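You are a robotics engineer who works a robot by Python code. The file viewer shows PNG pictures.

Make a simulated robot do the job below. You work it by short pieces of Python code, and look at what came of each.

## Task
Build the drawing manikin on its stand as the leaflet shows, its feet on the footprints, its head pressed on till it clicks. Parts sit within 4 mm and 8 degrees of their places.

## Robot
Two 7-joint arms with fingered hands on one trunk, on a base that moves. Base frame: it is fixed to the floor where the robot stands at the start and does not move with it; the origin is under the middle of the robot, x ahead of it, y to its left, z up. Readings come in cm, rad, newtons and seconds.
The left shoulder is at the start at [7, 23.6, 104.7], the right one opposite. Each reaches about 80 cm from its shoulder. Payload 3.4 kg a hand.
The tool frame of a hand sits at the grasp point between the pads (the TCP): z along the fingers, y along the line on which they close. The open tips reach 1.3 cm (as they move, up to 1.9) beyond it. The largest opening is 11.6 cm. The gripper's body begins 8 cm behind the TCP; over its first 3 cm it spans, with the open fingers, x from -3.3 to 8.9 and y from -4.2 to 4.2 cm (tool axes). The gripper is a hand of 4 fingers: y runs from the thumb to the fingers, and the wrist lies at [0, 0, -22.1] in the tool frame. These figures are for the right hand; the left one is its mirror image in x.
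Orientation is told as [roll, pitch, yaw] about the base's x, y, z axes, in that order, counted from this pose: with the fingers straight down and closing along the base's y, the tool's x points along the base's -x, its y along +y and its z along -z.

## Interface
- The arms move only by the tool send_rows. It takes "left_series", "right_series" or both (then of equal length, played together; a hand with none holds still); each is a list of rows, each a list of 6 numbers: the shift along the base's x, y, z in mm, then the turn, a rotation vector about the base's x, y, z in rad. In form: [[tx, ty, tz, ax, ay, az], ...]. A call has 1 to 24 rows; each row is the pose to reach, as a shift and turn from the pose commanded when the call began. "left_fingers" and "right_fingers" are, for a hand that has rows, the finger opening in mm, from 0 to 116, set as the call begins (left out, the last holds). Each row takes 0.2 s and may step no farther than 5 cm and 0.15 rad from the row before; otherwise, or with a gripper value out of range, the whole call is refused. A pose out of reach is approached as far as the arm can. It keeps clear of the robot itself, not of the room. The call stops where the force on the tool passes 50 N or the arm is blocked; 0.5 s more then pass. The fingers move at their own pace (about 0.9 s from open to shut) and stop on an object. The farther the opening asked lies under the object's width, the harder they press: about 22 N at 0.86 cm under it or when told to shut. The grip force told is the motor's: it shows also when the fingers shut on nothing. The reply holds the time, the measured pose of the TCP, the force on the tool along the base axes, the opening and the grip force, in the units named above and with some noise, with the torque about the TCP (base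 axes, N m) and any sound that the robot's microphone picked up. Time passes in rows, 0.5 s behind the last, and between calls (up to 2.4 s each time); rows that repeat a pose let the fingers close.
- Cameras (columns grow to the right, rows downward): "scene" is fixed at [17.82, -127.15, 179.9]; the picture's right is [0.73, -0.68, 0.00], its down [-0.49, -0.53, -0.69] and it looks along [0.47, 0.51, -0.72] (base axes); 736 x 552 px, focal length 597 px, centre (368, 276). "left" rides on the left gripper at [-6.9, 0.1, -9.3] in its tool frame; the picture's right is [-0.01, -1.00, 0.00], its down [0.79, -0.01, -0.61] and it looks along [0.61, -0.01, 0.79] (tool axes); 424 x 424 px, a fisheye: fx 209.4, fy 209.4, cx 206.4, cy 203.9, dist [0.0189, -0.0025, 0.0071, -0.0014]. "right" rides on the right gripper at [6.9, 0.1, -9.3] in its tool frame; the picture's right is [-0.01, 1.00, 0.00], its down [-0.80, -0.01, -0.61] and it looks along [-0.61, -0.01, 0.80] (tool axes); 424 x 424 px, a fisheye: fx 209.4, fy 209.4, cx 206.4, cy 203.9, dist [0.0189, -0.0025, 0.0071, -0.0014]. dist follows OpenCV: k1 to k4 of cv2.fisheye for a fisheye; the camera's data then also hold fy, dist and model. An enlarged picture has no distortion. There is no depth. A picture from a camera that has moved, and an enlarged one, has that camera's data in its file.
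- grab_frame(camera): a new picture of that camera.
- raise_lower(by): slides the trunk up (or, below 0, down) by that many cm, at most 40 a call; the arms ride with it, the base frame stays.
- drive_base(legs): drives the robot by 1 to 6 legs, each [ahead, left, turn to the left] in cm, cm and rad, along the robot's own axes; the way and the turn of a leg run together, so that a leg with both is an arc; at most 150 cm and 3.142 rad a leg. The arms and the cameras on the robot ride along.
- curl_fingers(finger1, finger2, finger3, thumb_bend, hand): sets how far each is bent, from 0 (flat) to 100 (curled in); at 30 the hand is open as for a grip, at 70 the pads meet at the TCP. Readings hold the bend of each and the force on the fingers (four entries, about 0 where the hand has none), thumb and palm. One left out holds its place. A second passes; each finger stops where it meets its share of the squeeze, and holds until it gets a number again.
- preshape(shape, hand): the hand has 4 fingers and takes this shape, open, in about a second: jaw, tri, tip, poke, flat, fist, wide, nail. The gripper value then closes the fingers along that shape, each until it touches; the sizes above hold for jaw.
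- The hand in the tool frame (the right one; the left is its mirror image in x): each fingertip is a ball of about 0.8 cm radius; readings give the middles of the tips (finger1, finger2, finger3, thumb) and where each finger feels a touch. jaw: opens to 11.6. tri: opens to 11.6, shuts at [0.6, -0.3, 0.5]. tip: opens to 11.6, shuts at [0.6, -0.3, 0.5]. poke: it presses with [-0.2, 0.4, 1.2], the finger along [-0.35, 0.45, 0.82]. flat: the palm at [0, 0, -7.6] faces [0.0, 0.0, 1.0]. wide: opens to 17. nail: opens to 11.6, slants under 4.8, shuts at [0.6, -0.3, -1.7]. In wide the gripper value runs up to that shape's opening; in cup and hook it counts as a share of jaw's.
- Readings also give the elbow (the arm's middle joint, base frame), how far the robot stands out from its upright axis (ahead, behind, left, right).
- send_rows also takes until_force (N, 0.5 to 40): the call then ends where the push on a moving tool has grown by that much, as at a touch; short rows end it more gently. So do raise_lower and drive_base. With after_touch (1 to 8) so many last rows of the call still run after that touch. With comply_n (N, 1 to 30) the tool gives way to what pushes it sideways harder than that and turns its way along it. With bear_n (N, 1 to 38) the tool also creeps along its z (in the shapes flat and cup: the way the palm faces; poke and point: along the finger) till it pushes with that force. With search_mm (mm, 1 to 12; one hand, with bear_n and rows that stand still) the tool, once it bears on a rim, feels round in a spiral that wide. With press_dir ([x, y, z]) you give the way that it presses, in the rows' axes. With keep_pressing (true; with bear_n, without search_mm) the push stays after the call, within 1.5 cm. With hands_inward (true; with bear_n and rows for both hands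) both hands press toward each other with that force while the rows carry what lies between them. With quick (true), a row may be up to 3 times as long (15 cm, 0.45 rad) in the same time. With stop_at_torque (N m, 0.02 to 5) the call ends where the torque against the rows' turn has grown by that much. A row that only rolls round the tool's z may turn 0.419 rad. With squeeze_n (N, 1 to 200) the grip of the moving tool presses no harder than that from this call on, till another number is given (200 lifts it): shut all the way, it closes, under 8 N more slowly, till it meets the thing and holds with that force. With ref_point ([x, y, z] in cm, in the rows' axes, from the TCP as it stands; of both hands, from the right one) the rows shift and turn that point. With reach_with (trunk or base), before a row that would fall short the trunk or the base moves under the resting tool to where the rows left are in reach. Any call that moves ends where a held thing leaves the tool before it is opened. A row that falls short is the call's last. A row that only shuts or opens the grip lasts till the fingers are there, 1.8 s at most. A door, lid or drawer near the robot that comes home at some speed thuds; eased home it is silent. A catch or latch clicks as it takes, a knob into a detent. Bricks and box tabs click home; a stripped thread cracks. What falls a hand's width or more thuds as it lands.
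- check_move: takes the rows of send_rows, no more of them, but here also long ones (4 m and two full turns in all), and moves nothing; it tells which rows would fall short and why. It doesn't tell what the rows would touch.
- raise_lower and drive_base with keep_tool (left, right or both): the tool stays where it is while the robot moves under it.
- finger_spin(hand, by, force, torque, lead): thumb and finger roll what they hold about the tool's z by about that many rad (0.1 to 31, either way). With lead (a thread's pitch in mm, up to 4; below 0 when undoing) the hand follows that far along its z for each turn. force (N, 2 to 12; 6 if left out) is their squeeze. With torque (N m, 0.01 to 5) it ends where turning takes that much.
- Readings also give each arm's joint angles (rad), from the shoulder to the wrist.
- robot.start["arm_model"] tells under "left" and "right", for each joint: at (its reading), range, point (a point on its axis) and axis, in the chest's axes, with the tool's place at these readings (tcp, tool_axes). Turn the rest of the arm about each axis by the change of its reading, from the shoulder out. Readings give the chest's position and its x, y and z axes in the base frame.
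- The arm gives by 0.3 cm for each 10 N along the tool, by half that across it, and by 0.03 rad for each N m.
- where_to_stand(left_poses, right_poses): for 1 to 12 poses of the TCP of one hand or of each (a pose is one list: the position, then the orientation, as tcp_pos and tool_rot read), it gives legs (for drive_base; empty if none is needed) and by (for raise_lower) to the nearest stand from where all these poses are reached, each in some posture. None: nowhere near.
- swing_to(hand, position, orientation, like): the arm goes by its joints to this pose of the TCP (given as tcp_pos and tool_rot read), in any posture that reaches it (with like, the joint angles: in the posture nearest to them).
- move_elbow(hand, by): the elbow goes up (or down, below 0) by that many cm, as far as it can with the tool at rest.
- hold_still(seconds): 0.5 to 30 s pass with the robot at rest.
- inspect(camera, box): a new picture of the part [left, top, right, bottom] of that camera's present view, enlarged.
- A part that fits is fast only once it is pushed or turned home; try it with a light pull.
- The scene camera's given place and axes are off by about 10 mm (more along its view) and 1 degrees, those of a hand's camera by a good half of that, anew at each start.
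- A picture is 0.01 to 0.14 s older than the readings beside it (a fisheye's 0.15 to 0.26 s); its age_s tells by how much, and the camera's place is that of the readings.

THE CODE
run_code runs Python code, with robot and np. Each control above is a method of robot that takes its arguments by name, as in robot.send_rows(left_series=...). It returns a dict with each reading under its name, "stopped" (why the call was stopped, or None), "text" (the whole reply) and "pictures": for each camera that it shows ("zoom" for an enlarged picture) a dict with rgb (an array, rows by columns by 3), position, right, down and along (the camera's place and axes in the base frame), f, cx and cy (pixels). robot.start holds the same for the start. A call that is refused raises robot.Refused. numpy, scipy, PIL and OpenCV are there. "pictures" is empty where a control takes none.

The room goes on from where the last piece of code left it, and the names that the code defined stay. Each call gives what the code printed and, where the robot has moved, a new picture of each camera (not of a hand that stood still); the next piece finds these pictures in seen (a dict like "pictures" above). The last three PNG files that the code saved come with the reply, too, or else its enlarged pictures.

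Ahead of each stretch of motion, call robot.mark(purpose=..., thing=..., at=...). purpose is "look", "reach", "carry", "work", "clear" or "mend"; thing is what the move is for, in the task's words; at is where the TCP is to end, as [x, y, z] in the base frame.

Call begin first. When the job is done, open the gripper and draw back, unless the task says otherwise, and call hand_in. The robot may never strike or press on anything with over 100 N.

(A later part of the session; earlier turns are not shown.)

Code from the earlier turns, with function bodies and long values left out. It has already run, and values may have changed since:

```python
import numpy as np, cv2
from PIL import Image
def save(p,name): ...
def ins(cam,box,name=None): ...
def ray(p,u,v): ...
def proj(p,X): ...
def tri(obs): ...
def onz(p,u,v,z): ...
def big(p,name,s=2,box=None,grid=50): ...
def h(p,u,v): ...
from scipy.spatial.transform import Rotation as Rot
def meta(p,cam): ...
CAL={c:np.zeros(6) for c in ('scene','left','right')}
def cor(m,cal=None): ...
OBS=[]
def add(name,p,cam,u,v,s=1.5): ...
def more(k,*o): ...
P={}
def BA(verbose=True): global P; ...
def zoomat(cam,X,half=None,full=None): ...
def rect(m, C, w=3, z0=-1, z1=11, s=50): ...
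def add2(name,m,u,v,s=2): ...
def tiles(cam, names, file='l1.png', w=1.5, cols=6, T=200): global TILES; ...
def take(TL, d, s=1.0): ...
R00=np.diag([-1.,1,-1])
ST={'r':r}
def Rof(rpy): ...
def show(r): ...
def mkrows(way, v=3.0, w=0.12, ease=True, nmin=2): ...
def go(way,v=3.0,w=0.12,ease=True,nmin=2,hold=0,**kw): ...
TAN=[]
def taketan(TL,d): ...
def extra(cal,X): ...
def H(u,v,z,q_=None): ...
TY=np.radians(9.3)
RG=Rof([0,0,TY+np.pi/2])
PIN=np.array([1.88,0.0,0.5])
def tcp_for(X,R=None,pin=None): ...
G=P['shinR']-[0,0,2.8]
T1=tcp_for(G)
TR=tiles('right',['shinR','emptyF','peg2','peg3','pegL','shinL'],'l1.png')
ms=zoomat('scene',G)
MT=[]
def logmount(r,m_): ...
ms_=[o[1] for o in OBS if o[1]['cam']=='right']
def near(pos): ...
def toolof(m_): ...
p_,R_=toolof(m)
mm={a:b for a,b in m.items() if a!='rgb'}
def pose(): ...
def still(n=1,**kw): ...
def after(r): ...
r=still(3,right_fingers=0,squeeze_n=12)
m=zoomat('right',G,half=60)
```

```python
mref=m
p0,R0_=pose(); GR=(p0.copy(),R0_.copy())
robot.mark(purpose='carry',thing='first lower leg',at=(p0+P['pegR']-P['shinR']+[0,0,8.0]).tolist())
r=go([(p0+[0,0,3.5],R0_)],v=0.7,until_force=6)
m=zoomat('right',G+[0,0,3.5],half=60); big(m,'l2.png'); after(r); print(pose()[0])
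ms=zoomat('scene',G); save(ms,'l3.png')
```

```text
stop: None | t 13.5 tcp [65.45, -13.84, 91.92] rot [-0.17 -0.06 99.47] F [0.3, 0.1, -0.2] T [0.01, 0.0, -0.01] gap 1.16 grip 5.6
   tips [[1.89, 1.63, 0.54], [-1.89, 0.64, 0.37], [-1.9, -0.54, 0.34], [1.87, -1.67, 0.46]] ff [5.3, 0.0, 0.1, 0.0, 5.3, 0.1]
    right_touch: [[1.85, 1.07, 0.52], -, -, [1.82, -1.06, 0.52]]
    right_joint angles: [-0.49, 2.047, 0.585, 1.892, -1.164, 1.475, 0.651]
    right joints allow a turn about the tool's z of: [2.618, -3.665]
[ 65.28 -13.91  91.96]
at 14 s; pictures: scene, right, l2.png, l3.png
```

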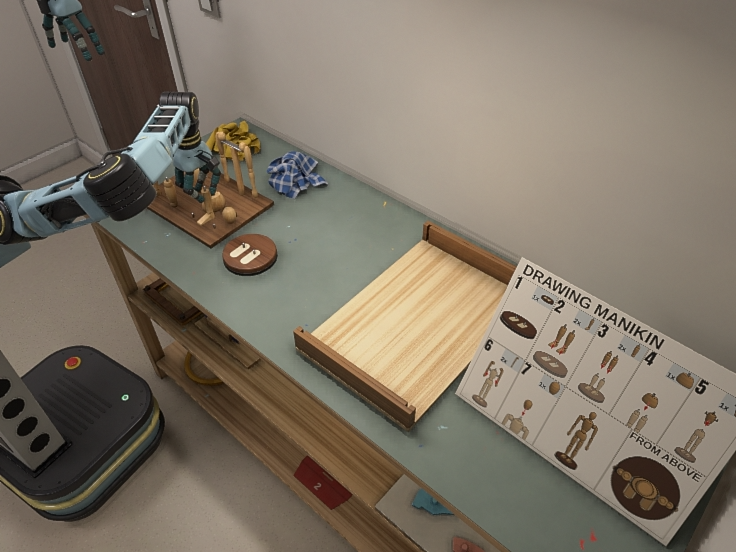

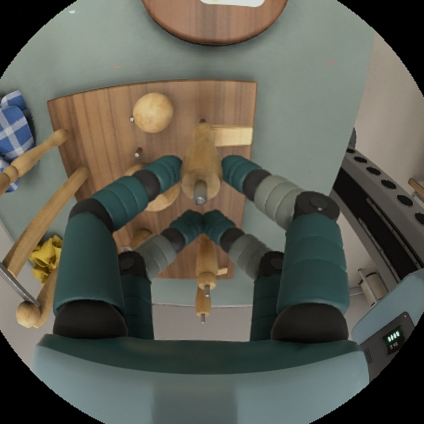

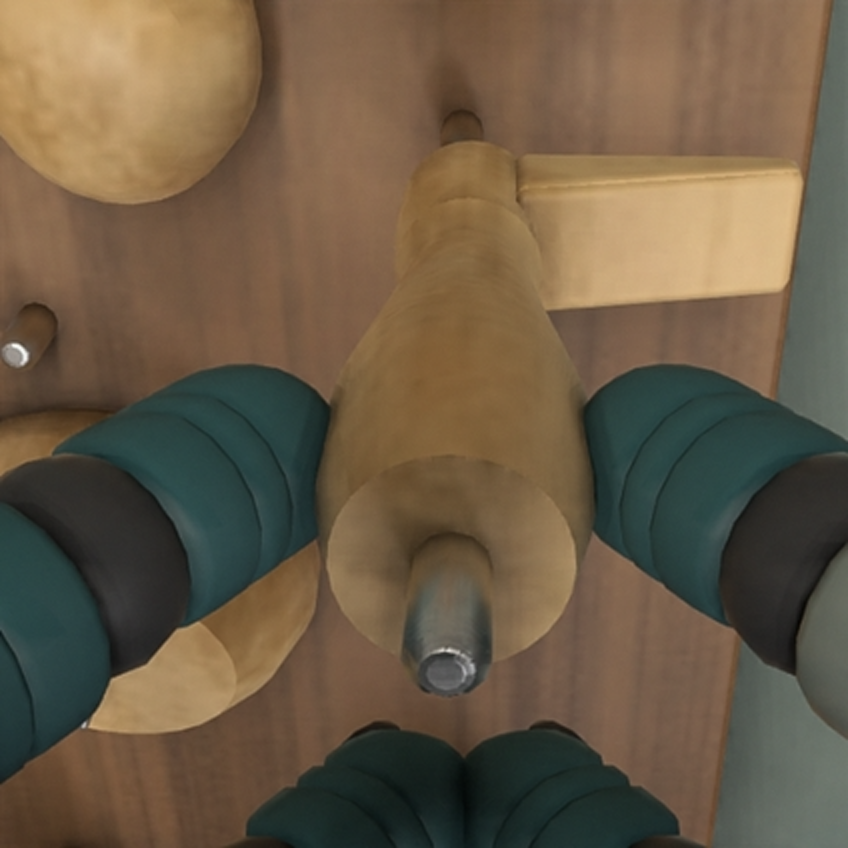

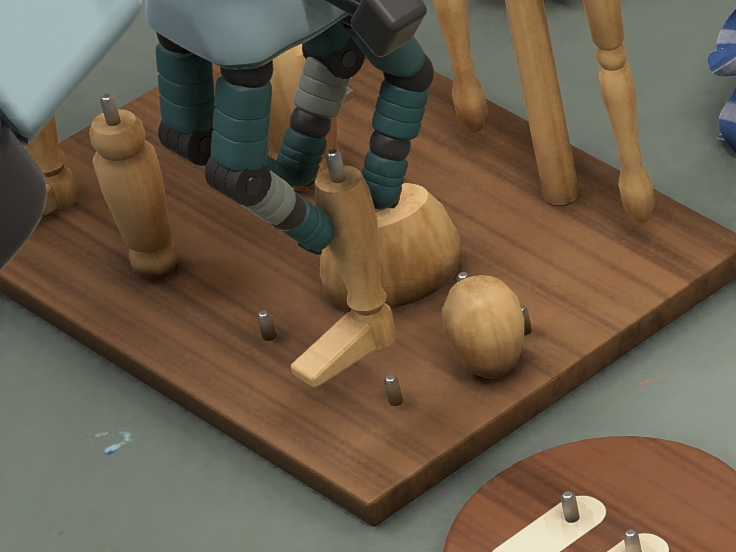

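```python
def nrm(m_,u,v,s=2): return np.array([((u/s-(.25 if s==2 else 0))-m_['cx'])/m_['f'],((v/s-(.25 if s==2 else 0))-m_['cy'])/m_['f']])
for a_,b_,dep in (((428,654),(446,671),8.6),((432,122),(468,141),16),((765,150),(803,172),15.5),((752,268),(785,290),16.5)):
    print((nrm(m,*b_)-nrm(mref,*a_))*dep)
print('tray peg',onz(cor(ms),391,379,P['emptyF'][2]),P['shinR'])
HOLE=GR[1].T@(np.array([*P['shinR'][:2],P['emptyF'][2]-1.3])-GR[0]); print('hole in tool',HOLE)
T2=tcp_for(P['pegR']+[0,0,2.2],RG,HOLE); p0,_=pose()
r=go([(p0+[0.1,-1,1.2],RG),(T2+[0,1.5,0.5],RG),(T2,RG)],v=2.5)
after(r); p_,R_=pose(); print(p_,T2,'hole',p_+R_@HOLE)
m=zoomat('right',p_+R_@HOLE,half=40); big(m,'l2.png')
ms=zoomat('scene',P['pegR']+[0,0,4]); save(ms,'l3.png')
P['hole']=p_+R_@HOLE
TR=tiles('right',['pegR','pegL','hole'],'l1.png',T=300,cols=3)
```

```text
[-0.08  0.01]
[0.07 0.02]
[0.11 0.05]
[0.06 0.06]
tray peg [ 65.7  -15.96  82.68] [ 65.72 -15.83  90.71]
hole in tool [1.86 0.05 7.07]
stop: None | t 15.7 tcp [67.06, -29.66, 92.63] rot [ 0.23 -0.11 99.35] F [0.7, -1.0, -0.2] T [-0.01, 0.01, -0.01] gap 1.27 grip 5.2
   tips [[1.89, 1.63, 0.54], [-1.89, 0.64, 0.37], [-1.9, -0.54, 0.34], [1.9, -1.68, 0.36]] ff [6.2, 0.0, 0.1, 0.0, 6.1, 0.1]
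    right_touch: [[1.78, 1.18, 0.49], -, -, [1.77, -0.99, 0.41]]
    right_joint angles: [-0.265, 1.709, 0.466, 1.648, -1.419, 1.759, 0.244]
    right joints allow a turn about the tool's z of: [2.793, -3.142]
[ 67.08 -29.65  92.8 ] [ 67.03 -29.54  92.77] hole [ 67.3  -31.49  85.73]
at 16 s; pictures: scene, right, l2.png, l3.png, l1.png
```

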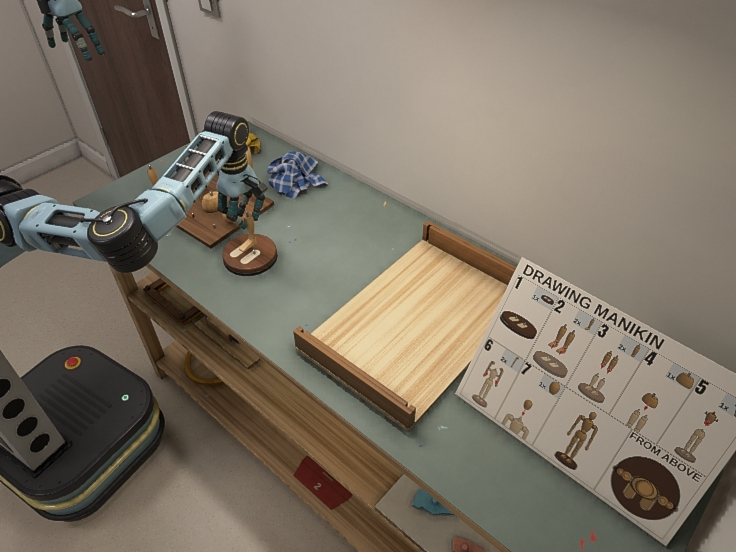

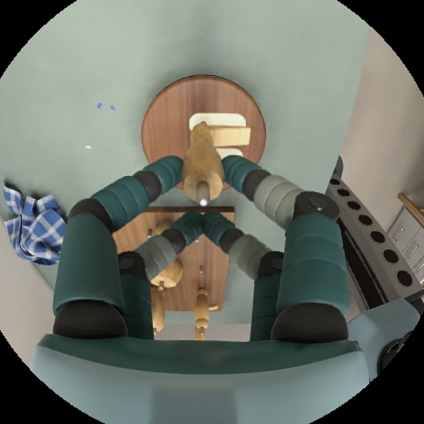

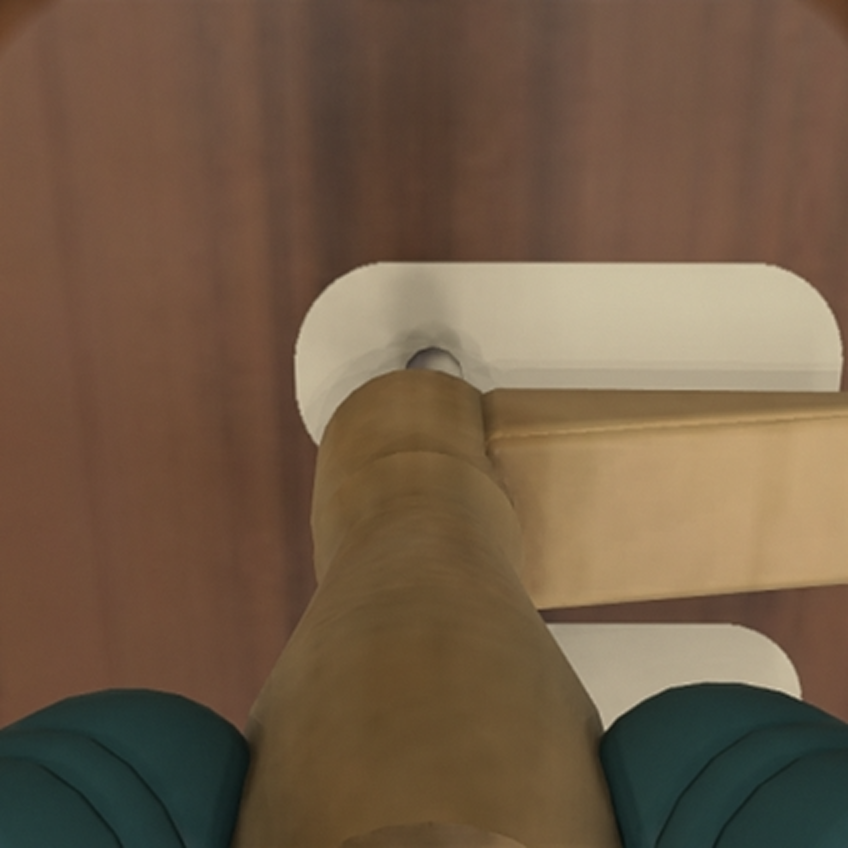

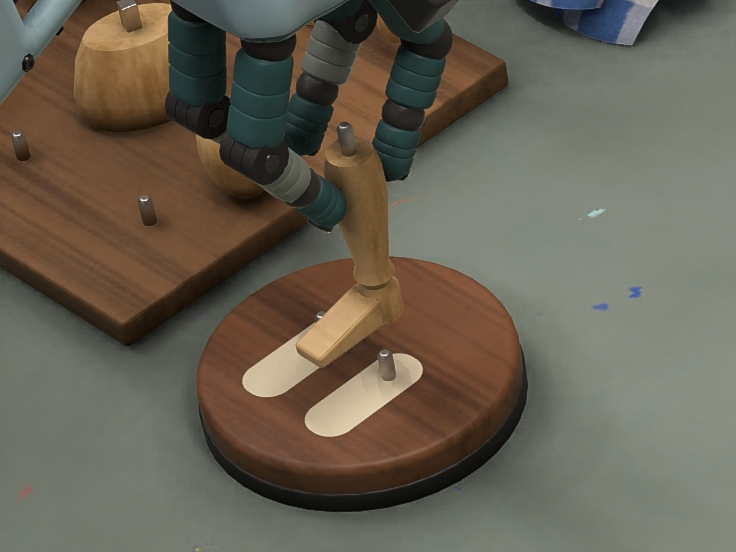

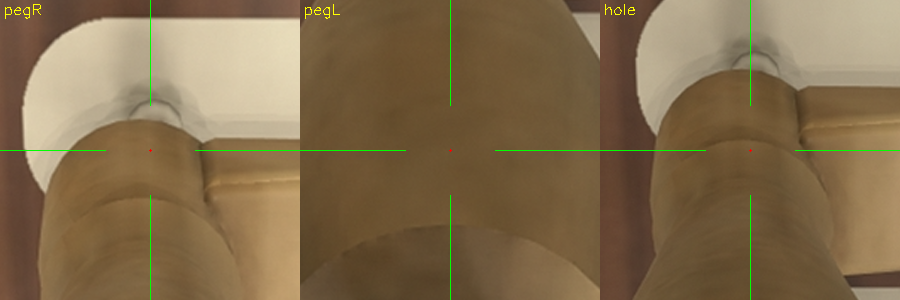

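```python
def circ(C,r,R=None,n=40):
    t=np.linspace(0,2*np.pi,n+1); X=np.stack([r*np.cos(t),r*np.sin(t),0*t],1)
    return np.array(C)+(X if R is None else X@R.T)
def over(m_,curves,C,w=2.0,T=600):
    q=cor(m_); u,v=proj(q,C)[0]; ppc=m_['f']/((np.array(C)-q['position'])@q['along']); k=w*ppc/(T/2)
    gx,gy=np.meshgrid(np.arange(T)-T/2,np.arange(T)-T/2)
    im=cv2.remap(m_['rgb'],(u+gx*k).astype(np.float32),(v+gy*k).astype(np.float32),cv2.INTER_CUBIC)
    for X,col in curves:
        for a in (proj(q,X)-[u,v])/k+T/2: cv2.circle(im,(int(round(a[0])),int(round(a[1]))),1,col,-1)
    return im
RED,GRN,CY=(255,0,0),(0,255,0),(0,255,255)
def both(curves,C,w=2.0,file='l1.png',T=600,half=None,cams=('right','scene')):
    ims=[over(zoomat(c,C,half=half if c=='right' else None),curves,C,w,T) for c in cams]
    Image.fromarray(np.hstack(ims)).save(file)
Z=np.array([0,0,1.])
h_=p_+R_@HOLE
both([(circ(h_,.8),RED),(circ(P['pegR']-1.3*Z,.3),GRN),(circ(P['pegR'],.17,n=16),GRN),(circ(P['pegR']-1.3*Z,1.15),GRN),(circ(h_+8.05*Z,.92),RED),(circ(h_+2.2*Z,.78),CY)],h_-0.5*Z,w=2.5)
both([(circ(h_+8.05*Z,.92),RED),(circ(h_+9.35*Z,.17,n=16),RED)],h_+8.5*Z,w=1.5,file='l2.png',half=50,T=400)
```

```text
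at 16 s; pictures: l1.png, l2.png
```

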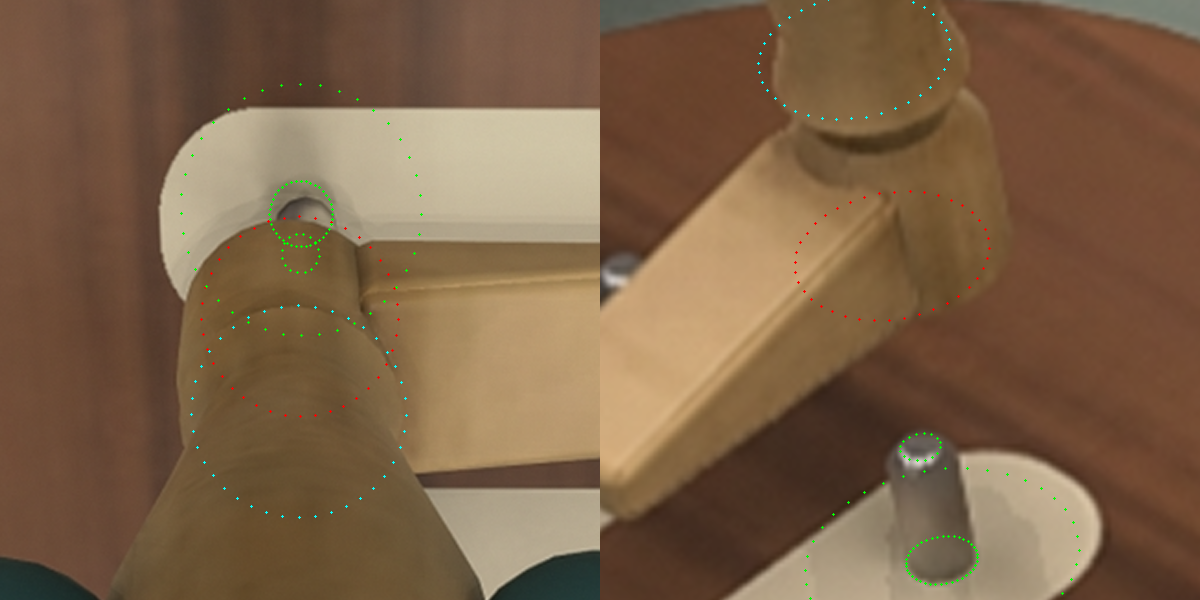

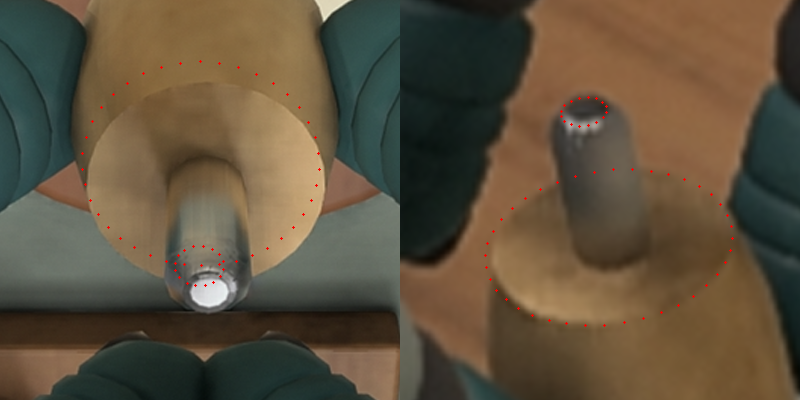

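```python
p0,R0_=pose(); d=np.array([-0.19,0.23,0])
r=go([(p0+d-1.2*Z,R0_),(p0+d-3.7*Z,R0_)],v=0.3,until_force=3,ease=False)
after(r); p_,R_=pose(); h_=p_+R_@HOLE; print(p_,'hole',h_)
both([(circ(h_,.8),RED),(circ(P['pegR']-1.3*Z,1.15),GRN)],h_,w=4.5,half=55)
```

```text
stop: None | t 19.0 tcp [66.91, -29.45, 89.16] rot [ 0.23 -0.06 99.35] F [0.3, 0.5, 1.3] T [-0.01, -0.01, 0.03] gap 1.26 grip 5.3
   tips [[1.89, 1.63, 0.54], [-1.89, 0.64, 0.37], [-1.9, -0.54, 0.34], [1.99, -1.79, 0.5]] ff [4.9, 0.1, 0.0, 0.1, 5.7, 0.1]
    right_touch: [[1.67, 1.11, 0.41], -, -, [1.75, -1.1, 0.53]]
    right_joint angles: [-0.283, 1.651, 0.424, 1.693, -1.477, 1.702, 0.26]
    right joints allow a turn about the tool's z of: [2.618, -3.142]
[ 66.97 -29.38  89.17] hole [ 67.19 -31.23  82.1 ]
at 19 s; pictures: scene, right, l1.png
```

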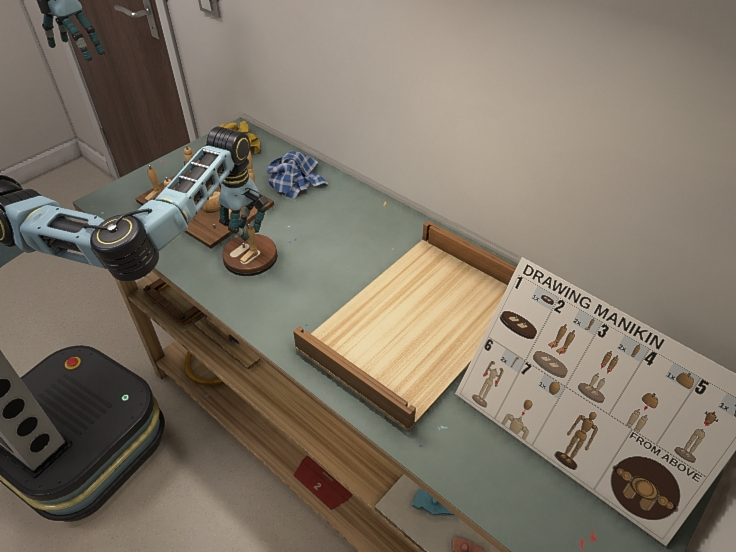

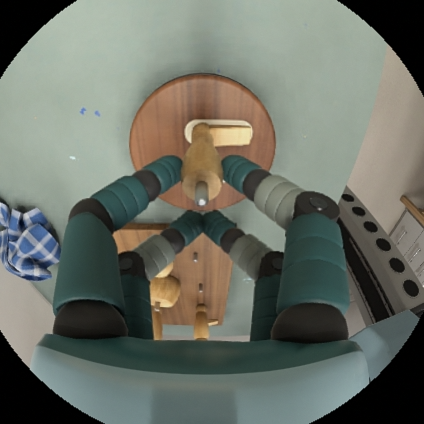

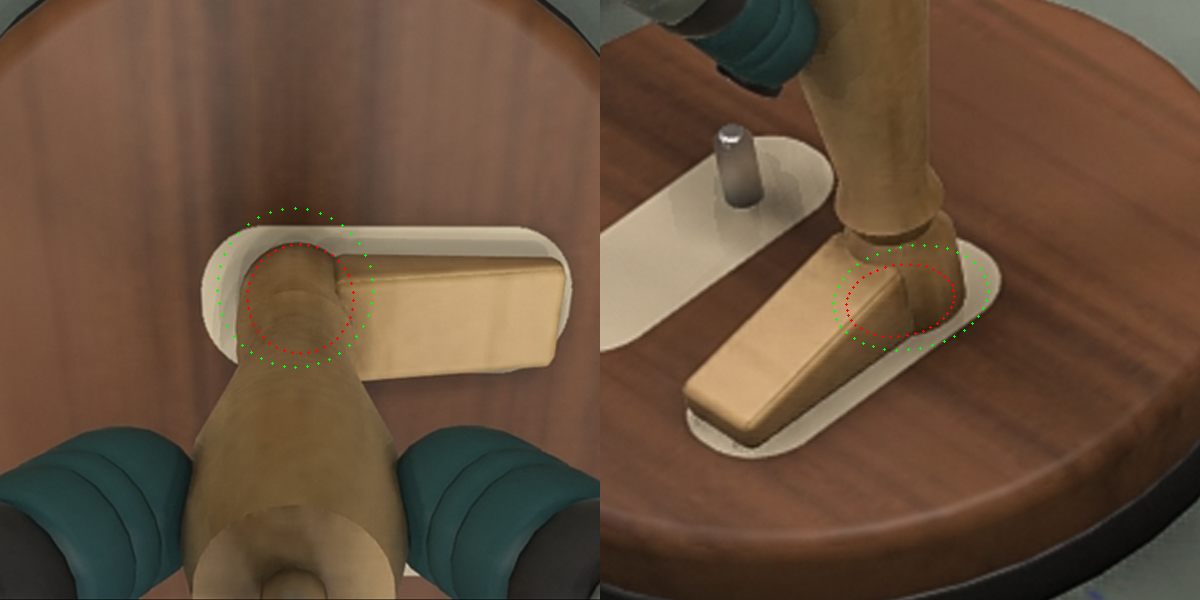

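```python
robot.mark(purpose='clear',thing='first lower leg',at=(p_+6*Z).tolist())
def release(gap=40,up=6,n=3,v=1.5):
    p0,R0_=pose()
    rows=[[0]*6]*n+mkrows([(p0+up*Z,R0_)],v=v)
    r=robot.send_rows(right_series=rows,right_fingers=gap); ST['r']=r; show(r); after(r); return r
r=release(40,6)
P['s1']=P['pegR']+8.05*Z
TA=tiles('right',['s1','pegL','peg3','emptyF'],'l1.png',cols=4); TB=tiles('scene',['s1','pegL'],'l2.png',cols=4)
G=P['shinL']-2.8*Z; T1=tcp_for(G); p0,_=pose()
robot.mark(purpose='reach',thing='second lower leg',at=T1.tolist())
r=go([(p0+[-1,6,1.5],RG),(T1+[0.3,-4,8],RG),(T1+[0,0,5],RG),(T1,RG)],v=3.2); after(r)
m=zoomat('right',G,half=60); big(m,'l3.png')
```

```text
stop: None | t 21.9 tcp [67.04, -29.34, 95.02] rot [ 0.34 -0.06 99.35] F [0.3, 0.2, 0.2] T [0.03, -0.01, -0.01] gap 3.98 grip 0.0
   tips [[1.87, 2.83, 0.52], [-1.91, 2.79, 0.47], [-1.93, -2.78, 0.48], [1.91, -2.76, 0.48]] ff [0.1, 0.0, 0.0, 0.0, 0.0, 0.0]
    right_joint angles: [-0.269, 1.747, 0.515, 1.623, -1.384, 1.801, 0.248]
    right joints allow a turn about the tool's z of: [2.793, -3.142]
stop: None | t 25.7 tcp [61.84, 8.6, 88.48] rot [-0.11 -0.23 99.41] F [0.0, 0.7, 0.2] T [0.02, 0.01, 0.02] gap 3.98 grip 0.1
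   tips [[1.87, 2.83, 0.52], [-1.91, 2.79, 0.47], [-1.93, -2.78, 0.48], [1.91, -2.76, 0.48]] ff [0.0, 0.0, 0.0, 0.0, 0.0, 0.0]
    right_joint angles: [-1.093, 2.555, 1.19, 1.78, -1.204, 1.395, 1.19]
    right joints allow a turn about the tool's z of: [1.745, -4.189]
at 26 s; pictures: scene, right, l1.png, l2.png, l3.png
```

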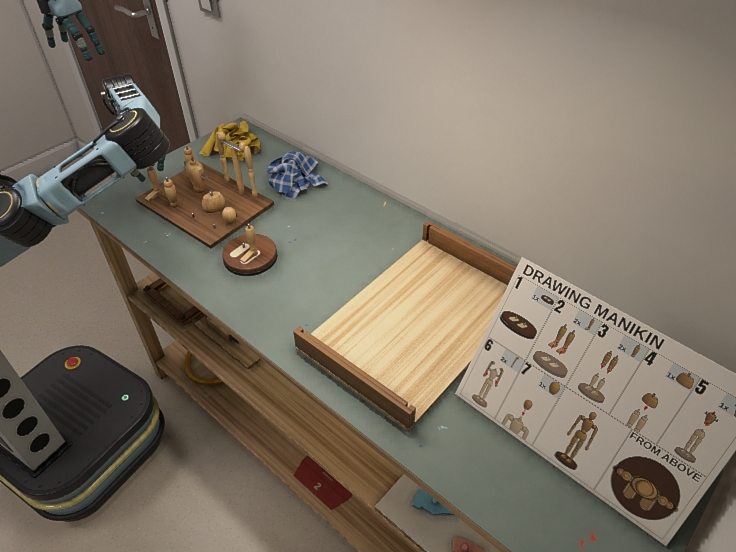

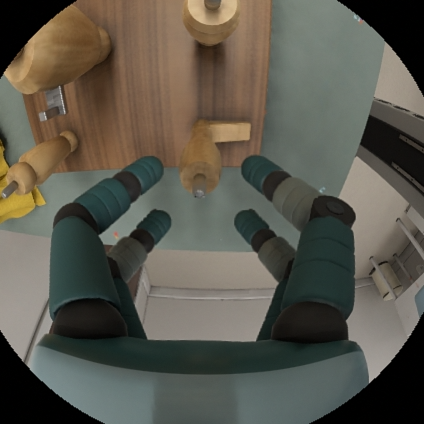

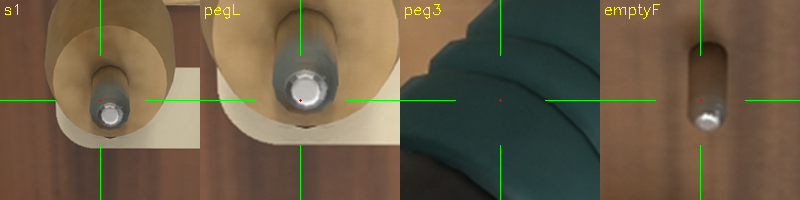

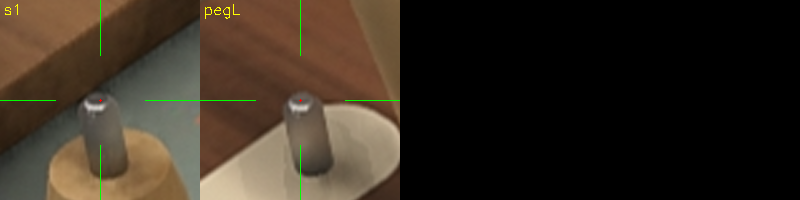

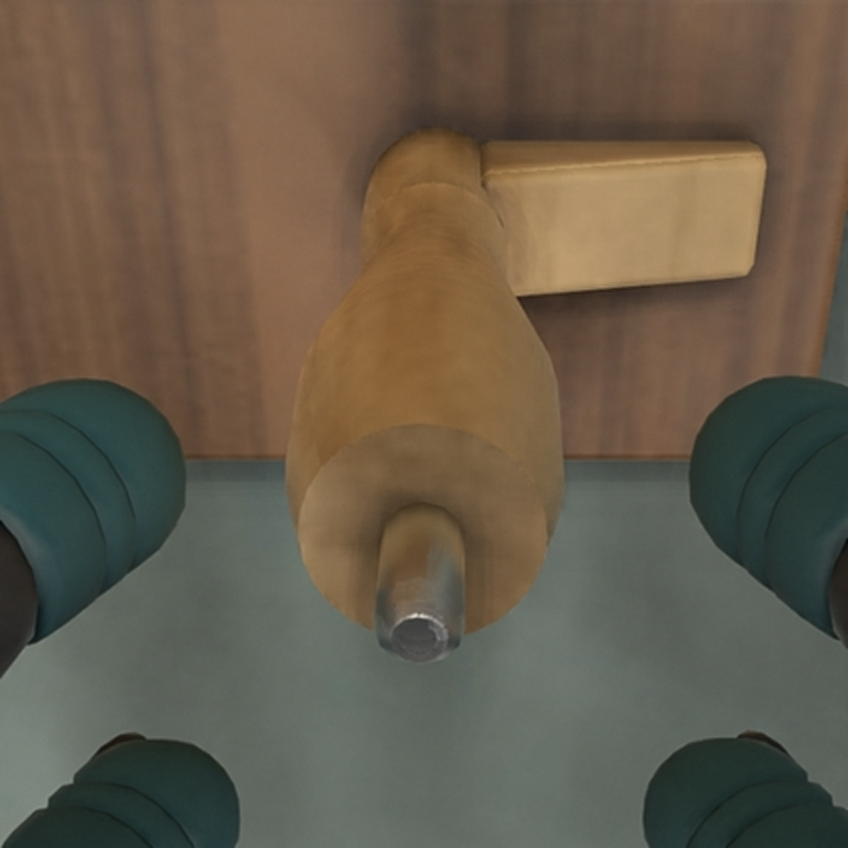

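```python
p_,R_=pose(); q=cor(m)
top=H(419,636,P['shinL'][2]); e=R_.T@(top-p_); print('top in tool',e)
d=R_@np.array([e[0]-1.85,e[1]+0.0,0]); print(d)
r=go([(p_+d,R_)],hold=3,right_fingers=0,squeeze_n=14); after(r)
p0,R0_=pose()
mref=zoomat('right',G,half=60); big(mref,'l1.png')
robot.mark(purpose='carry',thing='second lower leg',at=tcp_for(P['pegL']-1.3*Z,RG,HOLE).tolist())
r=go([(p0+[0,0,3.0],R0_)],v=0.7,until_force=6); after(r)
m=zoomat('right',G+[0,0,3.0],half=60); big(m,'l2.png')
```

```text
top in tool [ 2.15  0.02 -2.35]
[ 0.03 -0.3  -0.  ]
stop: None | t 27.2 tcp [61.81, 8.22, 88.36] rot [-0.11 -0.23 99.41] F [-0.4, -0.3, -0.3] T [0.01, -0.01, 0.03] gap 1.35 grip 3.0
   tips [[1.87, 1.7, 0.48], [-1.88, 0.78, 0.51], [-1.87, -0.8, 0.54], [1.89, -1.96, 0.43]] ff [0.3, 0.0, 0.0, 0.0, 0.3, 0.0]
    right_mean force: [0.24, -0.11, -0.02]
    right_touch: [[1.73, 1.02, 0.45], -, -, [1.68, -1.27, 0.48]]
    right_joint angles: [-1.089, 2.543, 1.187, 1.791, -1.206, 1.393, 1.19]
    right joints allow a turn about the tool's z of: [1.745, -4.189]
stop: None | t 29.2 tcp [61.77, 8.08, 91.35] rot [-0.11 -0.29 99.35] F [-0.2, 0.4, -0.1] T [-0.01, -0.01, -0.03] gap 1.3 grip 11.4
   tips [[1.89, 1.46, 0.5], [-1.95, 0.59, 0.34], [-1.91, -0.56, 0.41], [1.82, -1.67, 0.32]] ff [9.7, 0.1, 0.0, 0.1, 9.8, 0.1]
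    right_touch: [[1.66, 0.94, 0.52], -, -, [1.69, -1.2, 0.34]]
    right_joint angles: [-1.037, 2.548, 1.208, 1.765, -1.152, 1.445, 1.169]
    right joints allow a turn about the tool's z of: [1.745, -4.189]
at 29 s; pictures: scene, right, l1.png, l2.png
```

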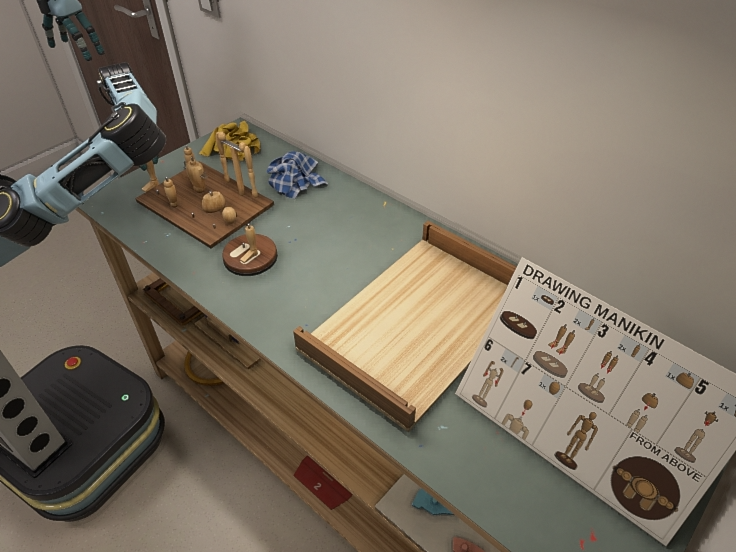

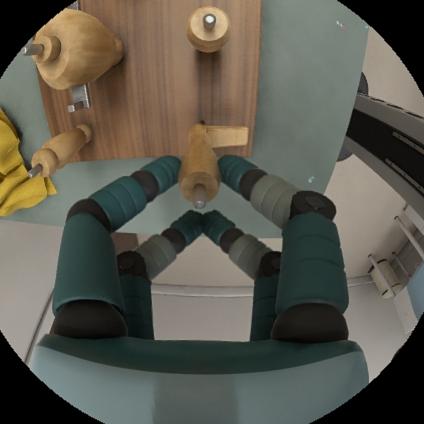

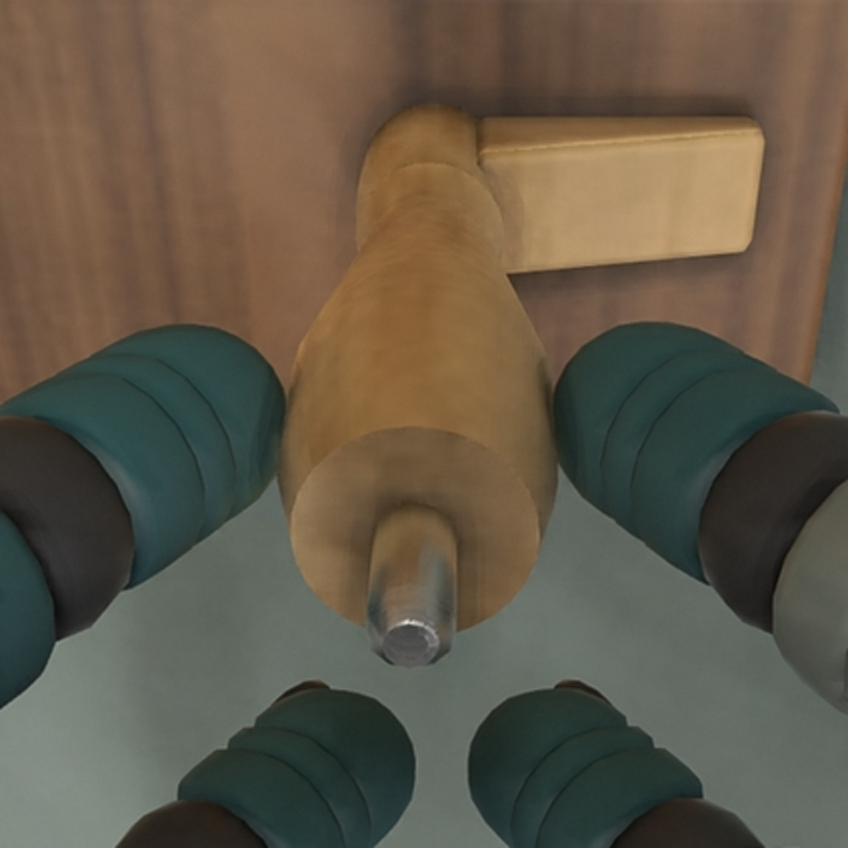

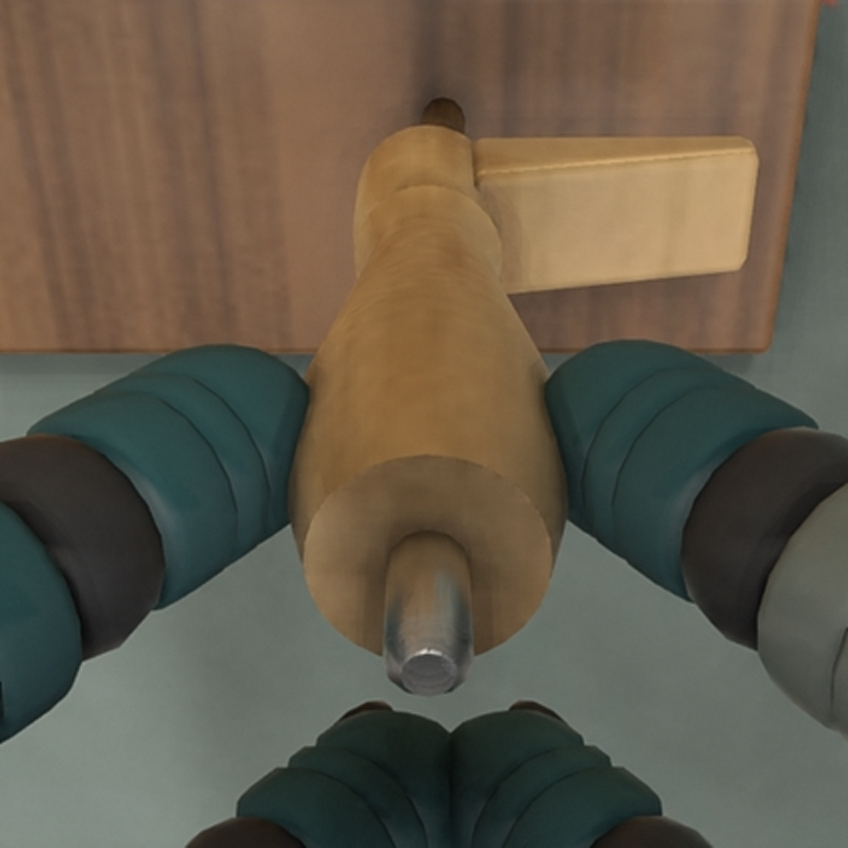

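```python
def intool(m_,u,v,zt,s=2):
    p,R=toolof(m_); o,d=ray(cor(m_),*( (u/2-.25,v/2-.25) if s==2 else (u,v))); o=R.T@(o-p); d=R.T@d
    return o+d*(zt-o[2])/d[2]
top=intool(m,428,672,-2.3); apex=intool(m,428,124,7.05); left=intool(m,354,210,6.0)
print(top,apex,left, 'ref',intool(mref,411,643,-2.3),intool(mref,430,103,7.05),intool(mref,358,195,6.0))
HOLE=np.array([apex[0]-0.8,left[1]+0.82,7.05]); print(HOLE)
def upright(top,hole,R):
    a=R@(np.array(top)-hole); a/=np.linalg.norm(a); w=np.cross(a,Z); print('lean deg',np.degrees(w))
    return Rot.from_rotvec(w).as_matrix()@R
RU=upright(top,HOLE,RG)
OFF=np.array([-0.08,0.15,0])   # as found at the first leg
T2=tcp_for(P['pegL']+OFF+[0,0,2.2],RU,HOLE); p0,_=pose()
r=go([(p0+[0,0,6],RG),(p0+[0.3,-2.5,8.5],RU),(T2+[-1.5,12,7],RU),(T2+[0,2,3],RU),(T2,RU)],v=3.0); after(r)
p_,R_=pose(); h_=p_+R_@HOLE; print(p_,T2,'hole',h_)
both([(circ(h_,.8),RED),(circ(P['pegL']-1.3*Z,.3),GRN),(circ(P['pegL'],.17,n=16),GRN),(circ(h_+2.2*Z,.78),CY)],h_-0.5*Z,w=2.5)
```

```text
[ 1.53  0.02 -2.3 ] [ 2.59 -0.18  7.05] [ 1.92 -1.01  6.  ] ref [ 1.66 -0.04 -2.3 ] [ 2.65 -0.06  7.05] [ 1.91 -0.88  6.  ]
[ 1.79 -0.19  7.05]
lean deg [ 1.34  1.56 -0.  ]
stop: None | t 33.3 tcp [66.37, -26.12, 92.97] rot [ 1.43 -1.55 99.06] F [-0.3, -0.2, -0.3] T [0.01, -0.02, 0.0] gap 1.27 grip 13.8
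   tips [[1.92, 1.45, 0.58], [-1.94, 0.56, 0.28], [-1.9, -0.5, 0.35], [1.82, -1.67, 0.32]] ff [12.1, 0.1, 0.0, 0.0, 12.2, 0.0]
    right_touch: [[1.77, 0.9, 0.53], -, -, [1.78, -1.25, 0.36]]
    right_joint angles: [-0.696, 1.691, 0.949, 1.703, -1.41, 1.817, 0.356]
    right joints allow a turn about the tool's z of: [2.618, -3.316]
[ 66.26 -26.35  93.02] [ 66.33 -26.08  92.81] hole [ 66.53 -27.93  85.92]
at 33 s; pictures: scene, right, l1.png
```

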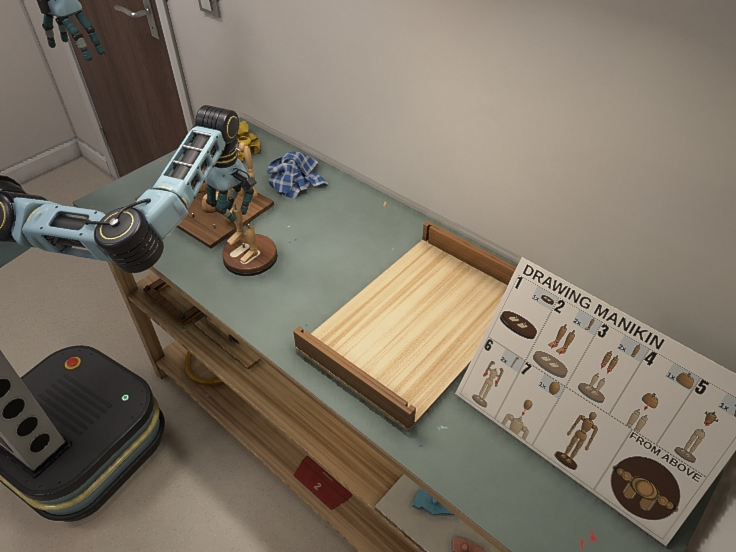

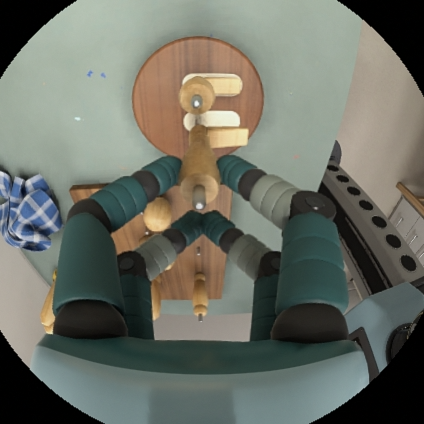

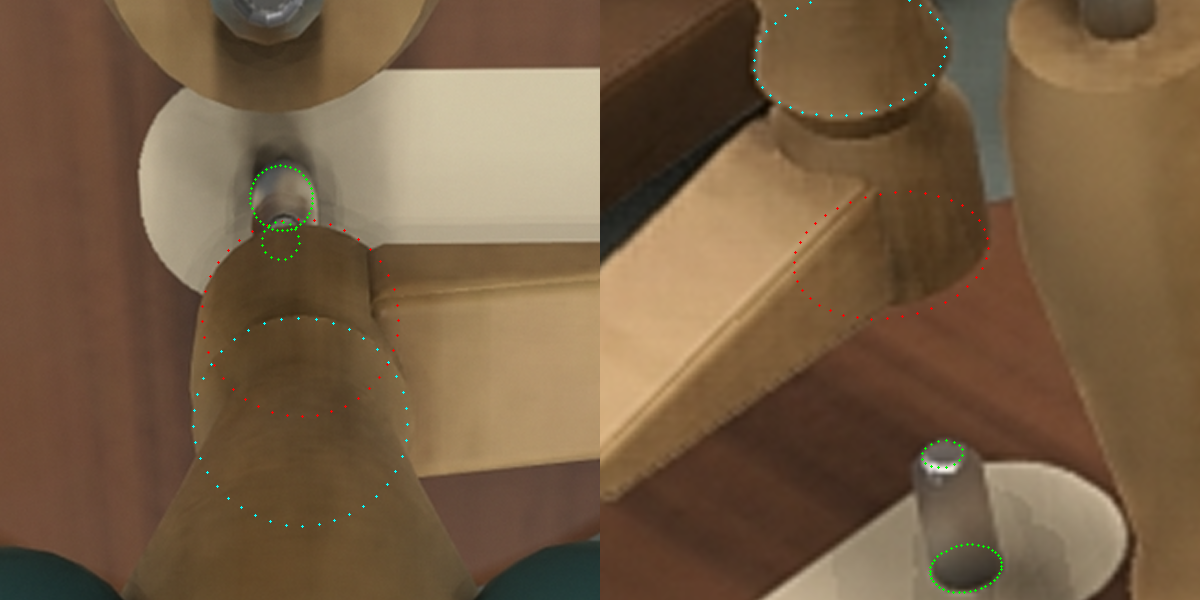

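```python
p0,R0_=pose(); d=np.array([0.14,0.03,0])
r=go([(p0+d-1.2*Z,R0_),(p0+d-3.9*Z,R0_)],v=0.3,until_force=3,ease=False)
after(r); p_,R_=pose(); h_=p_+R_@HOLE; print(p_,'hole',h_)
both([(circ(h_,.8),RED)],h_,w=4.5,half=55)
```

```text
stop: None | t 36.5 tcp [66.42, -26.22, 89.22] rot [ 1.43 -1.55 99.06] F [0.3, 0.9, 2.0] T [-0.02, -0.01, 0.0] gap 1.27 grip 14.5
   tips [[1.92, 1.45, 0.58], [-1.94, 0.56, 0.28], [-1.9, -0.5, 0.35], [1.82, -1.67, 0.32]] ff [12.4, 0.0, 0.0, 0.0, 12.4, 0.1]
    right_touch: [[1.69, 0.89, 0.45], -, -, [1.61, -1.2, 0.34]]
    right_joint angles: [-0.735, 1.663, 0.89, 1.738, -1.447, 1.723, 0.356]
    right joints allow a turn about the tool's z of: [2.618, -3.316]
[ 66.38 -26.16  89.2 ] hole [ 66.65 -27.75  82.1 ]
at 36 s; pictures: scene, right, l1.png
```

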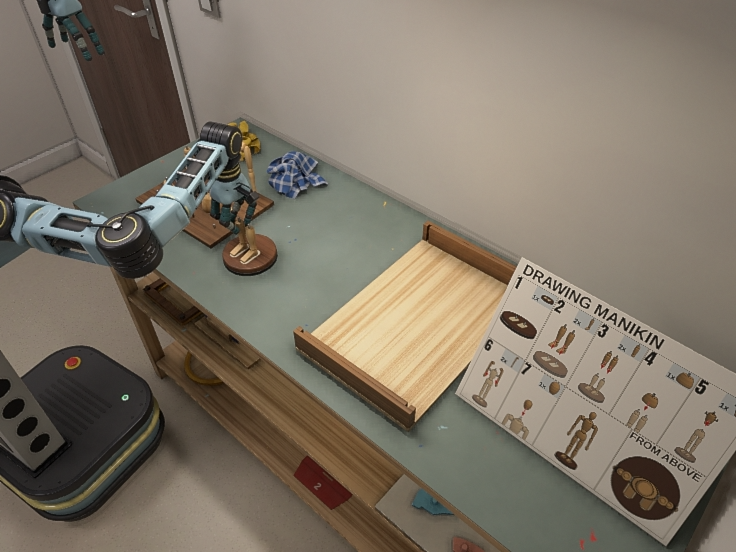

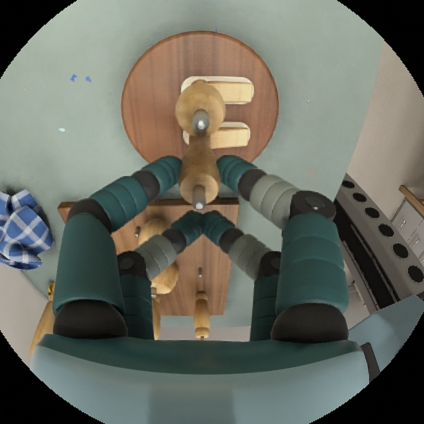

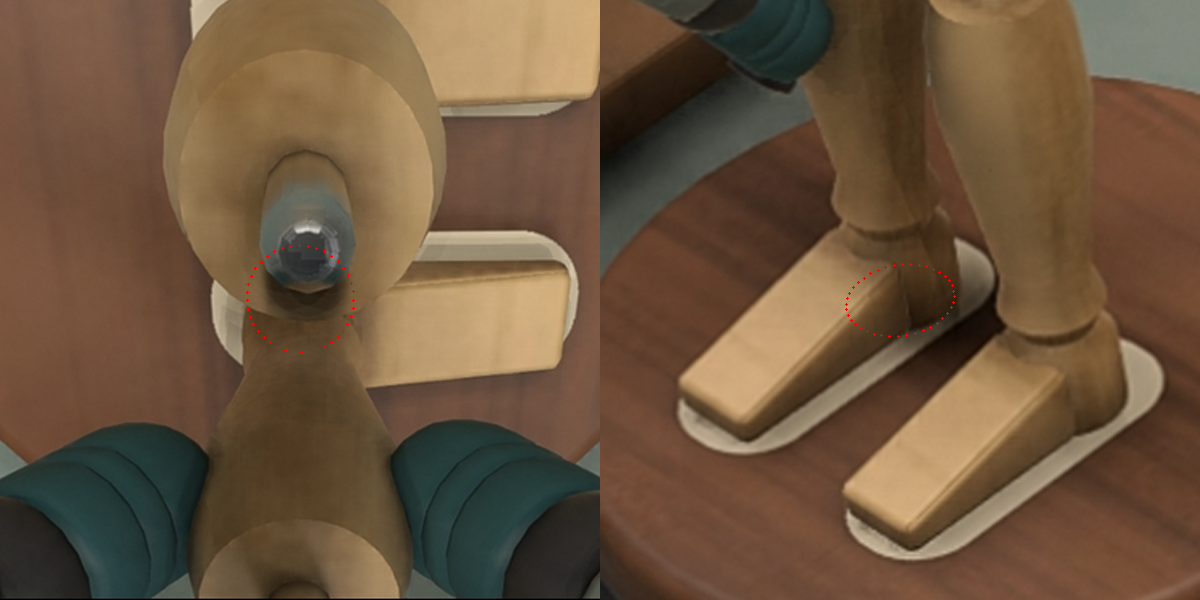

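```python
robot.mark(purpose='clear',thing='second lower leg',at=(p_+6*Z).tolist())
r=release(40,6)
P['s2']=P['pegL']+8.05*Z
TA=tiles('right',['s1','s2','peg2','emptyF'],'l1.png',cols=4); TB=tiles('scene',['s1','s2'],'l2.png',cols=4)
G=P['thighF']-3.7*Z; T1=tcp_for(G+[0,-0.15,0]); p0,_=pose()
robot.mark(purpose='reach',thing='first thigh',at=T1.tolist())
r=go([(p0+[-1,6,1],RG),(T1+[0.2,-3,8],RG),(T1+[0,0,6],RG),(T1,RG)],v=2.6); after(r)
m=zoomat('right',G,half=60); big(m,'l3.png')
```

```text
stop: None | t 39.4 tcp [66.43, -26.09, 95.01] rot [ 1.43 -1.55 99.06] F [-0.3, 0.2, -0.7] T [0.03, -0.02, 0.03] gap 4.01 grip 0.1
   tips [[1.92, 2.79, 0.45], [-1.86, 2.84, 0.42], [-1.89, -2.83, 0.42], [1.9, -2.8, 0.36]] ff [0.0, 0.0, 0.1, 0.0, 0.1, 0.0]
    right_joint angles: [-0.693, 1.721, 0.991, 1.674, -1.388, 1.861, 0.358]
    right joints allow a turn about the tool's z of: [2.618, -3.316]
stop: None | t 43.0 tcp [62.58, 0.73, 87.45] rot [-0.06  0.06 99.35] F [0.7, -0.5, -0.9] T [0.02, -0.02, 0.0] gap 4.01 grip 0.0
   tips [[1.92, 2.79, 0.45], [-1.86, 2.84, 0.42], [-1.89, -2.83, 0.42], [1.9, -2.8, 0.36]] ff [0.0, 0.0, 0.0, 0.1, 0.0, 0.0]
    right_joint angles: [-0.937, 2.346, 0.986, 1.922, -1.197, 1.339, 1.059]
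    right joints allow a turn about the tool's z of: [2.094, -4.014]
at 43 s; pictures: scene, right, l1.png, l2.png, l3.png
```

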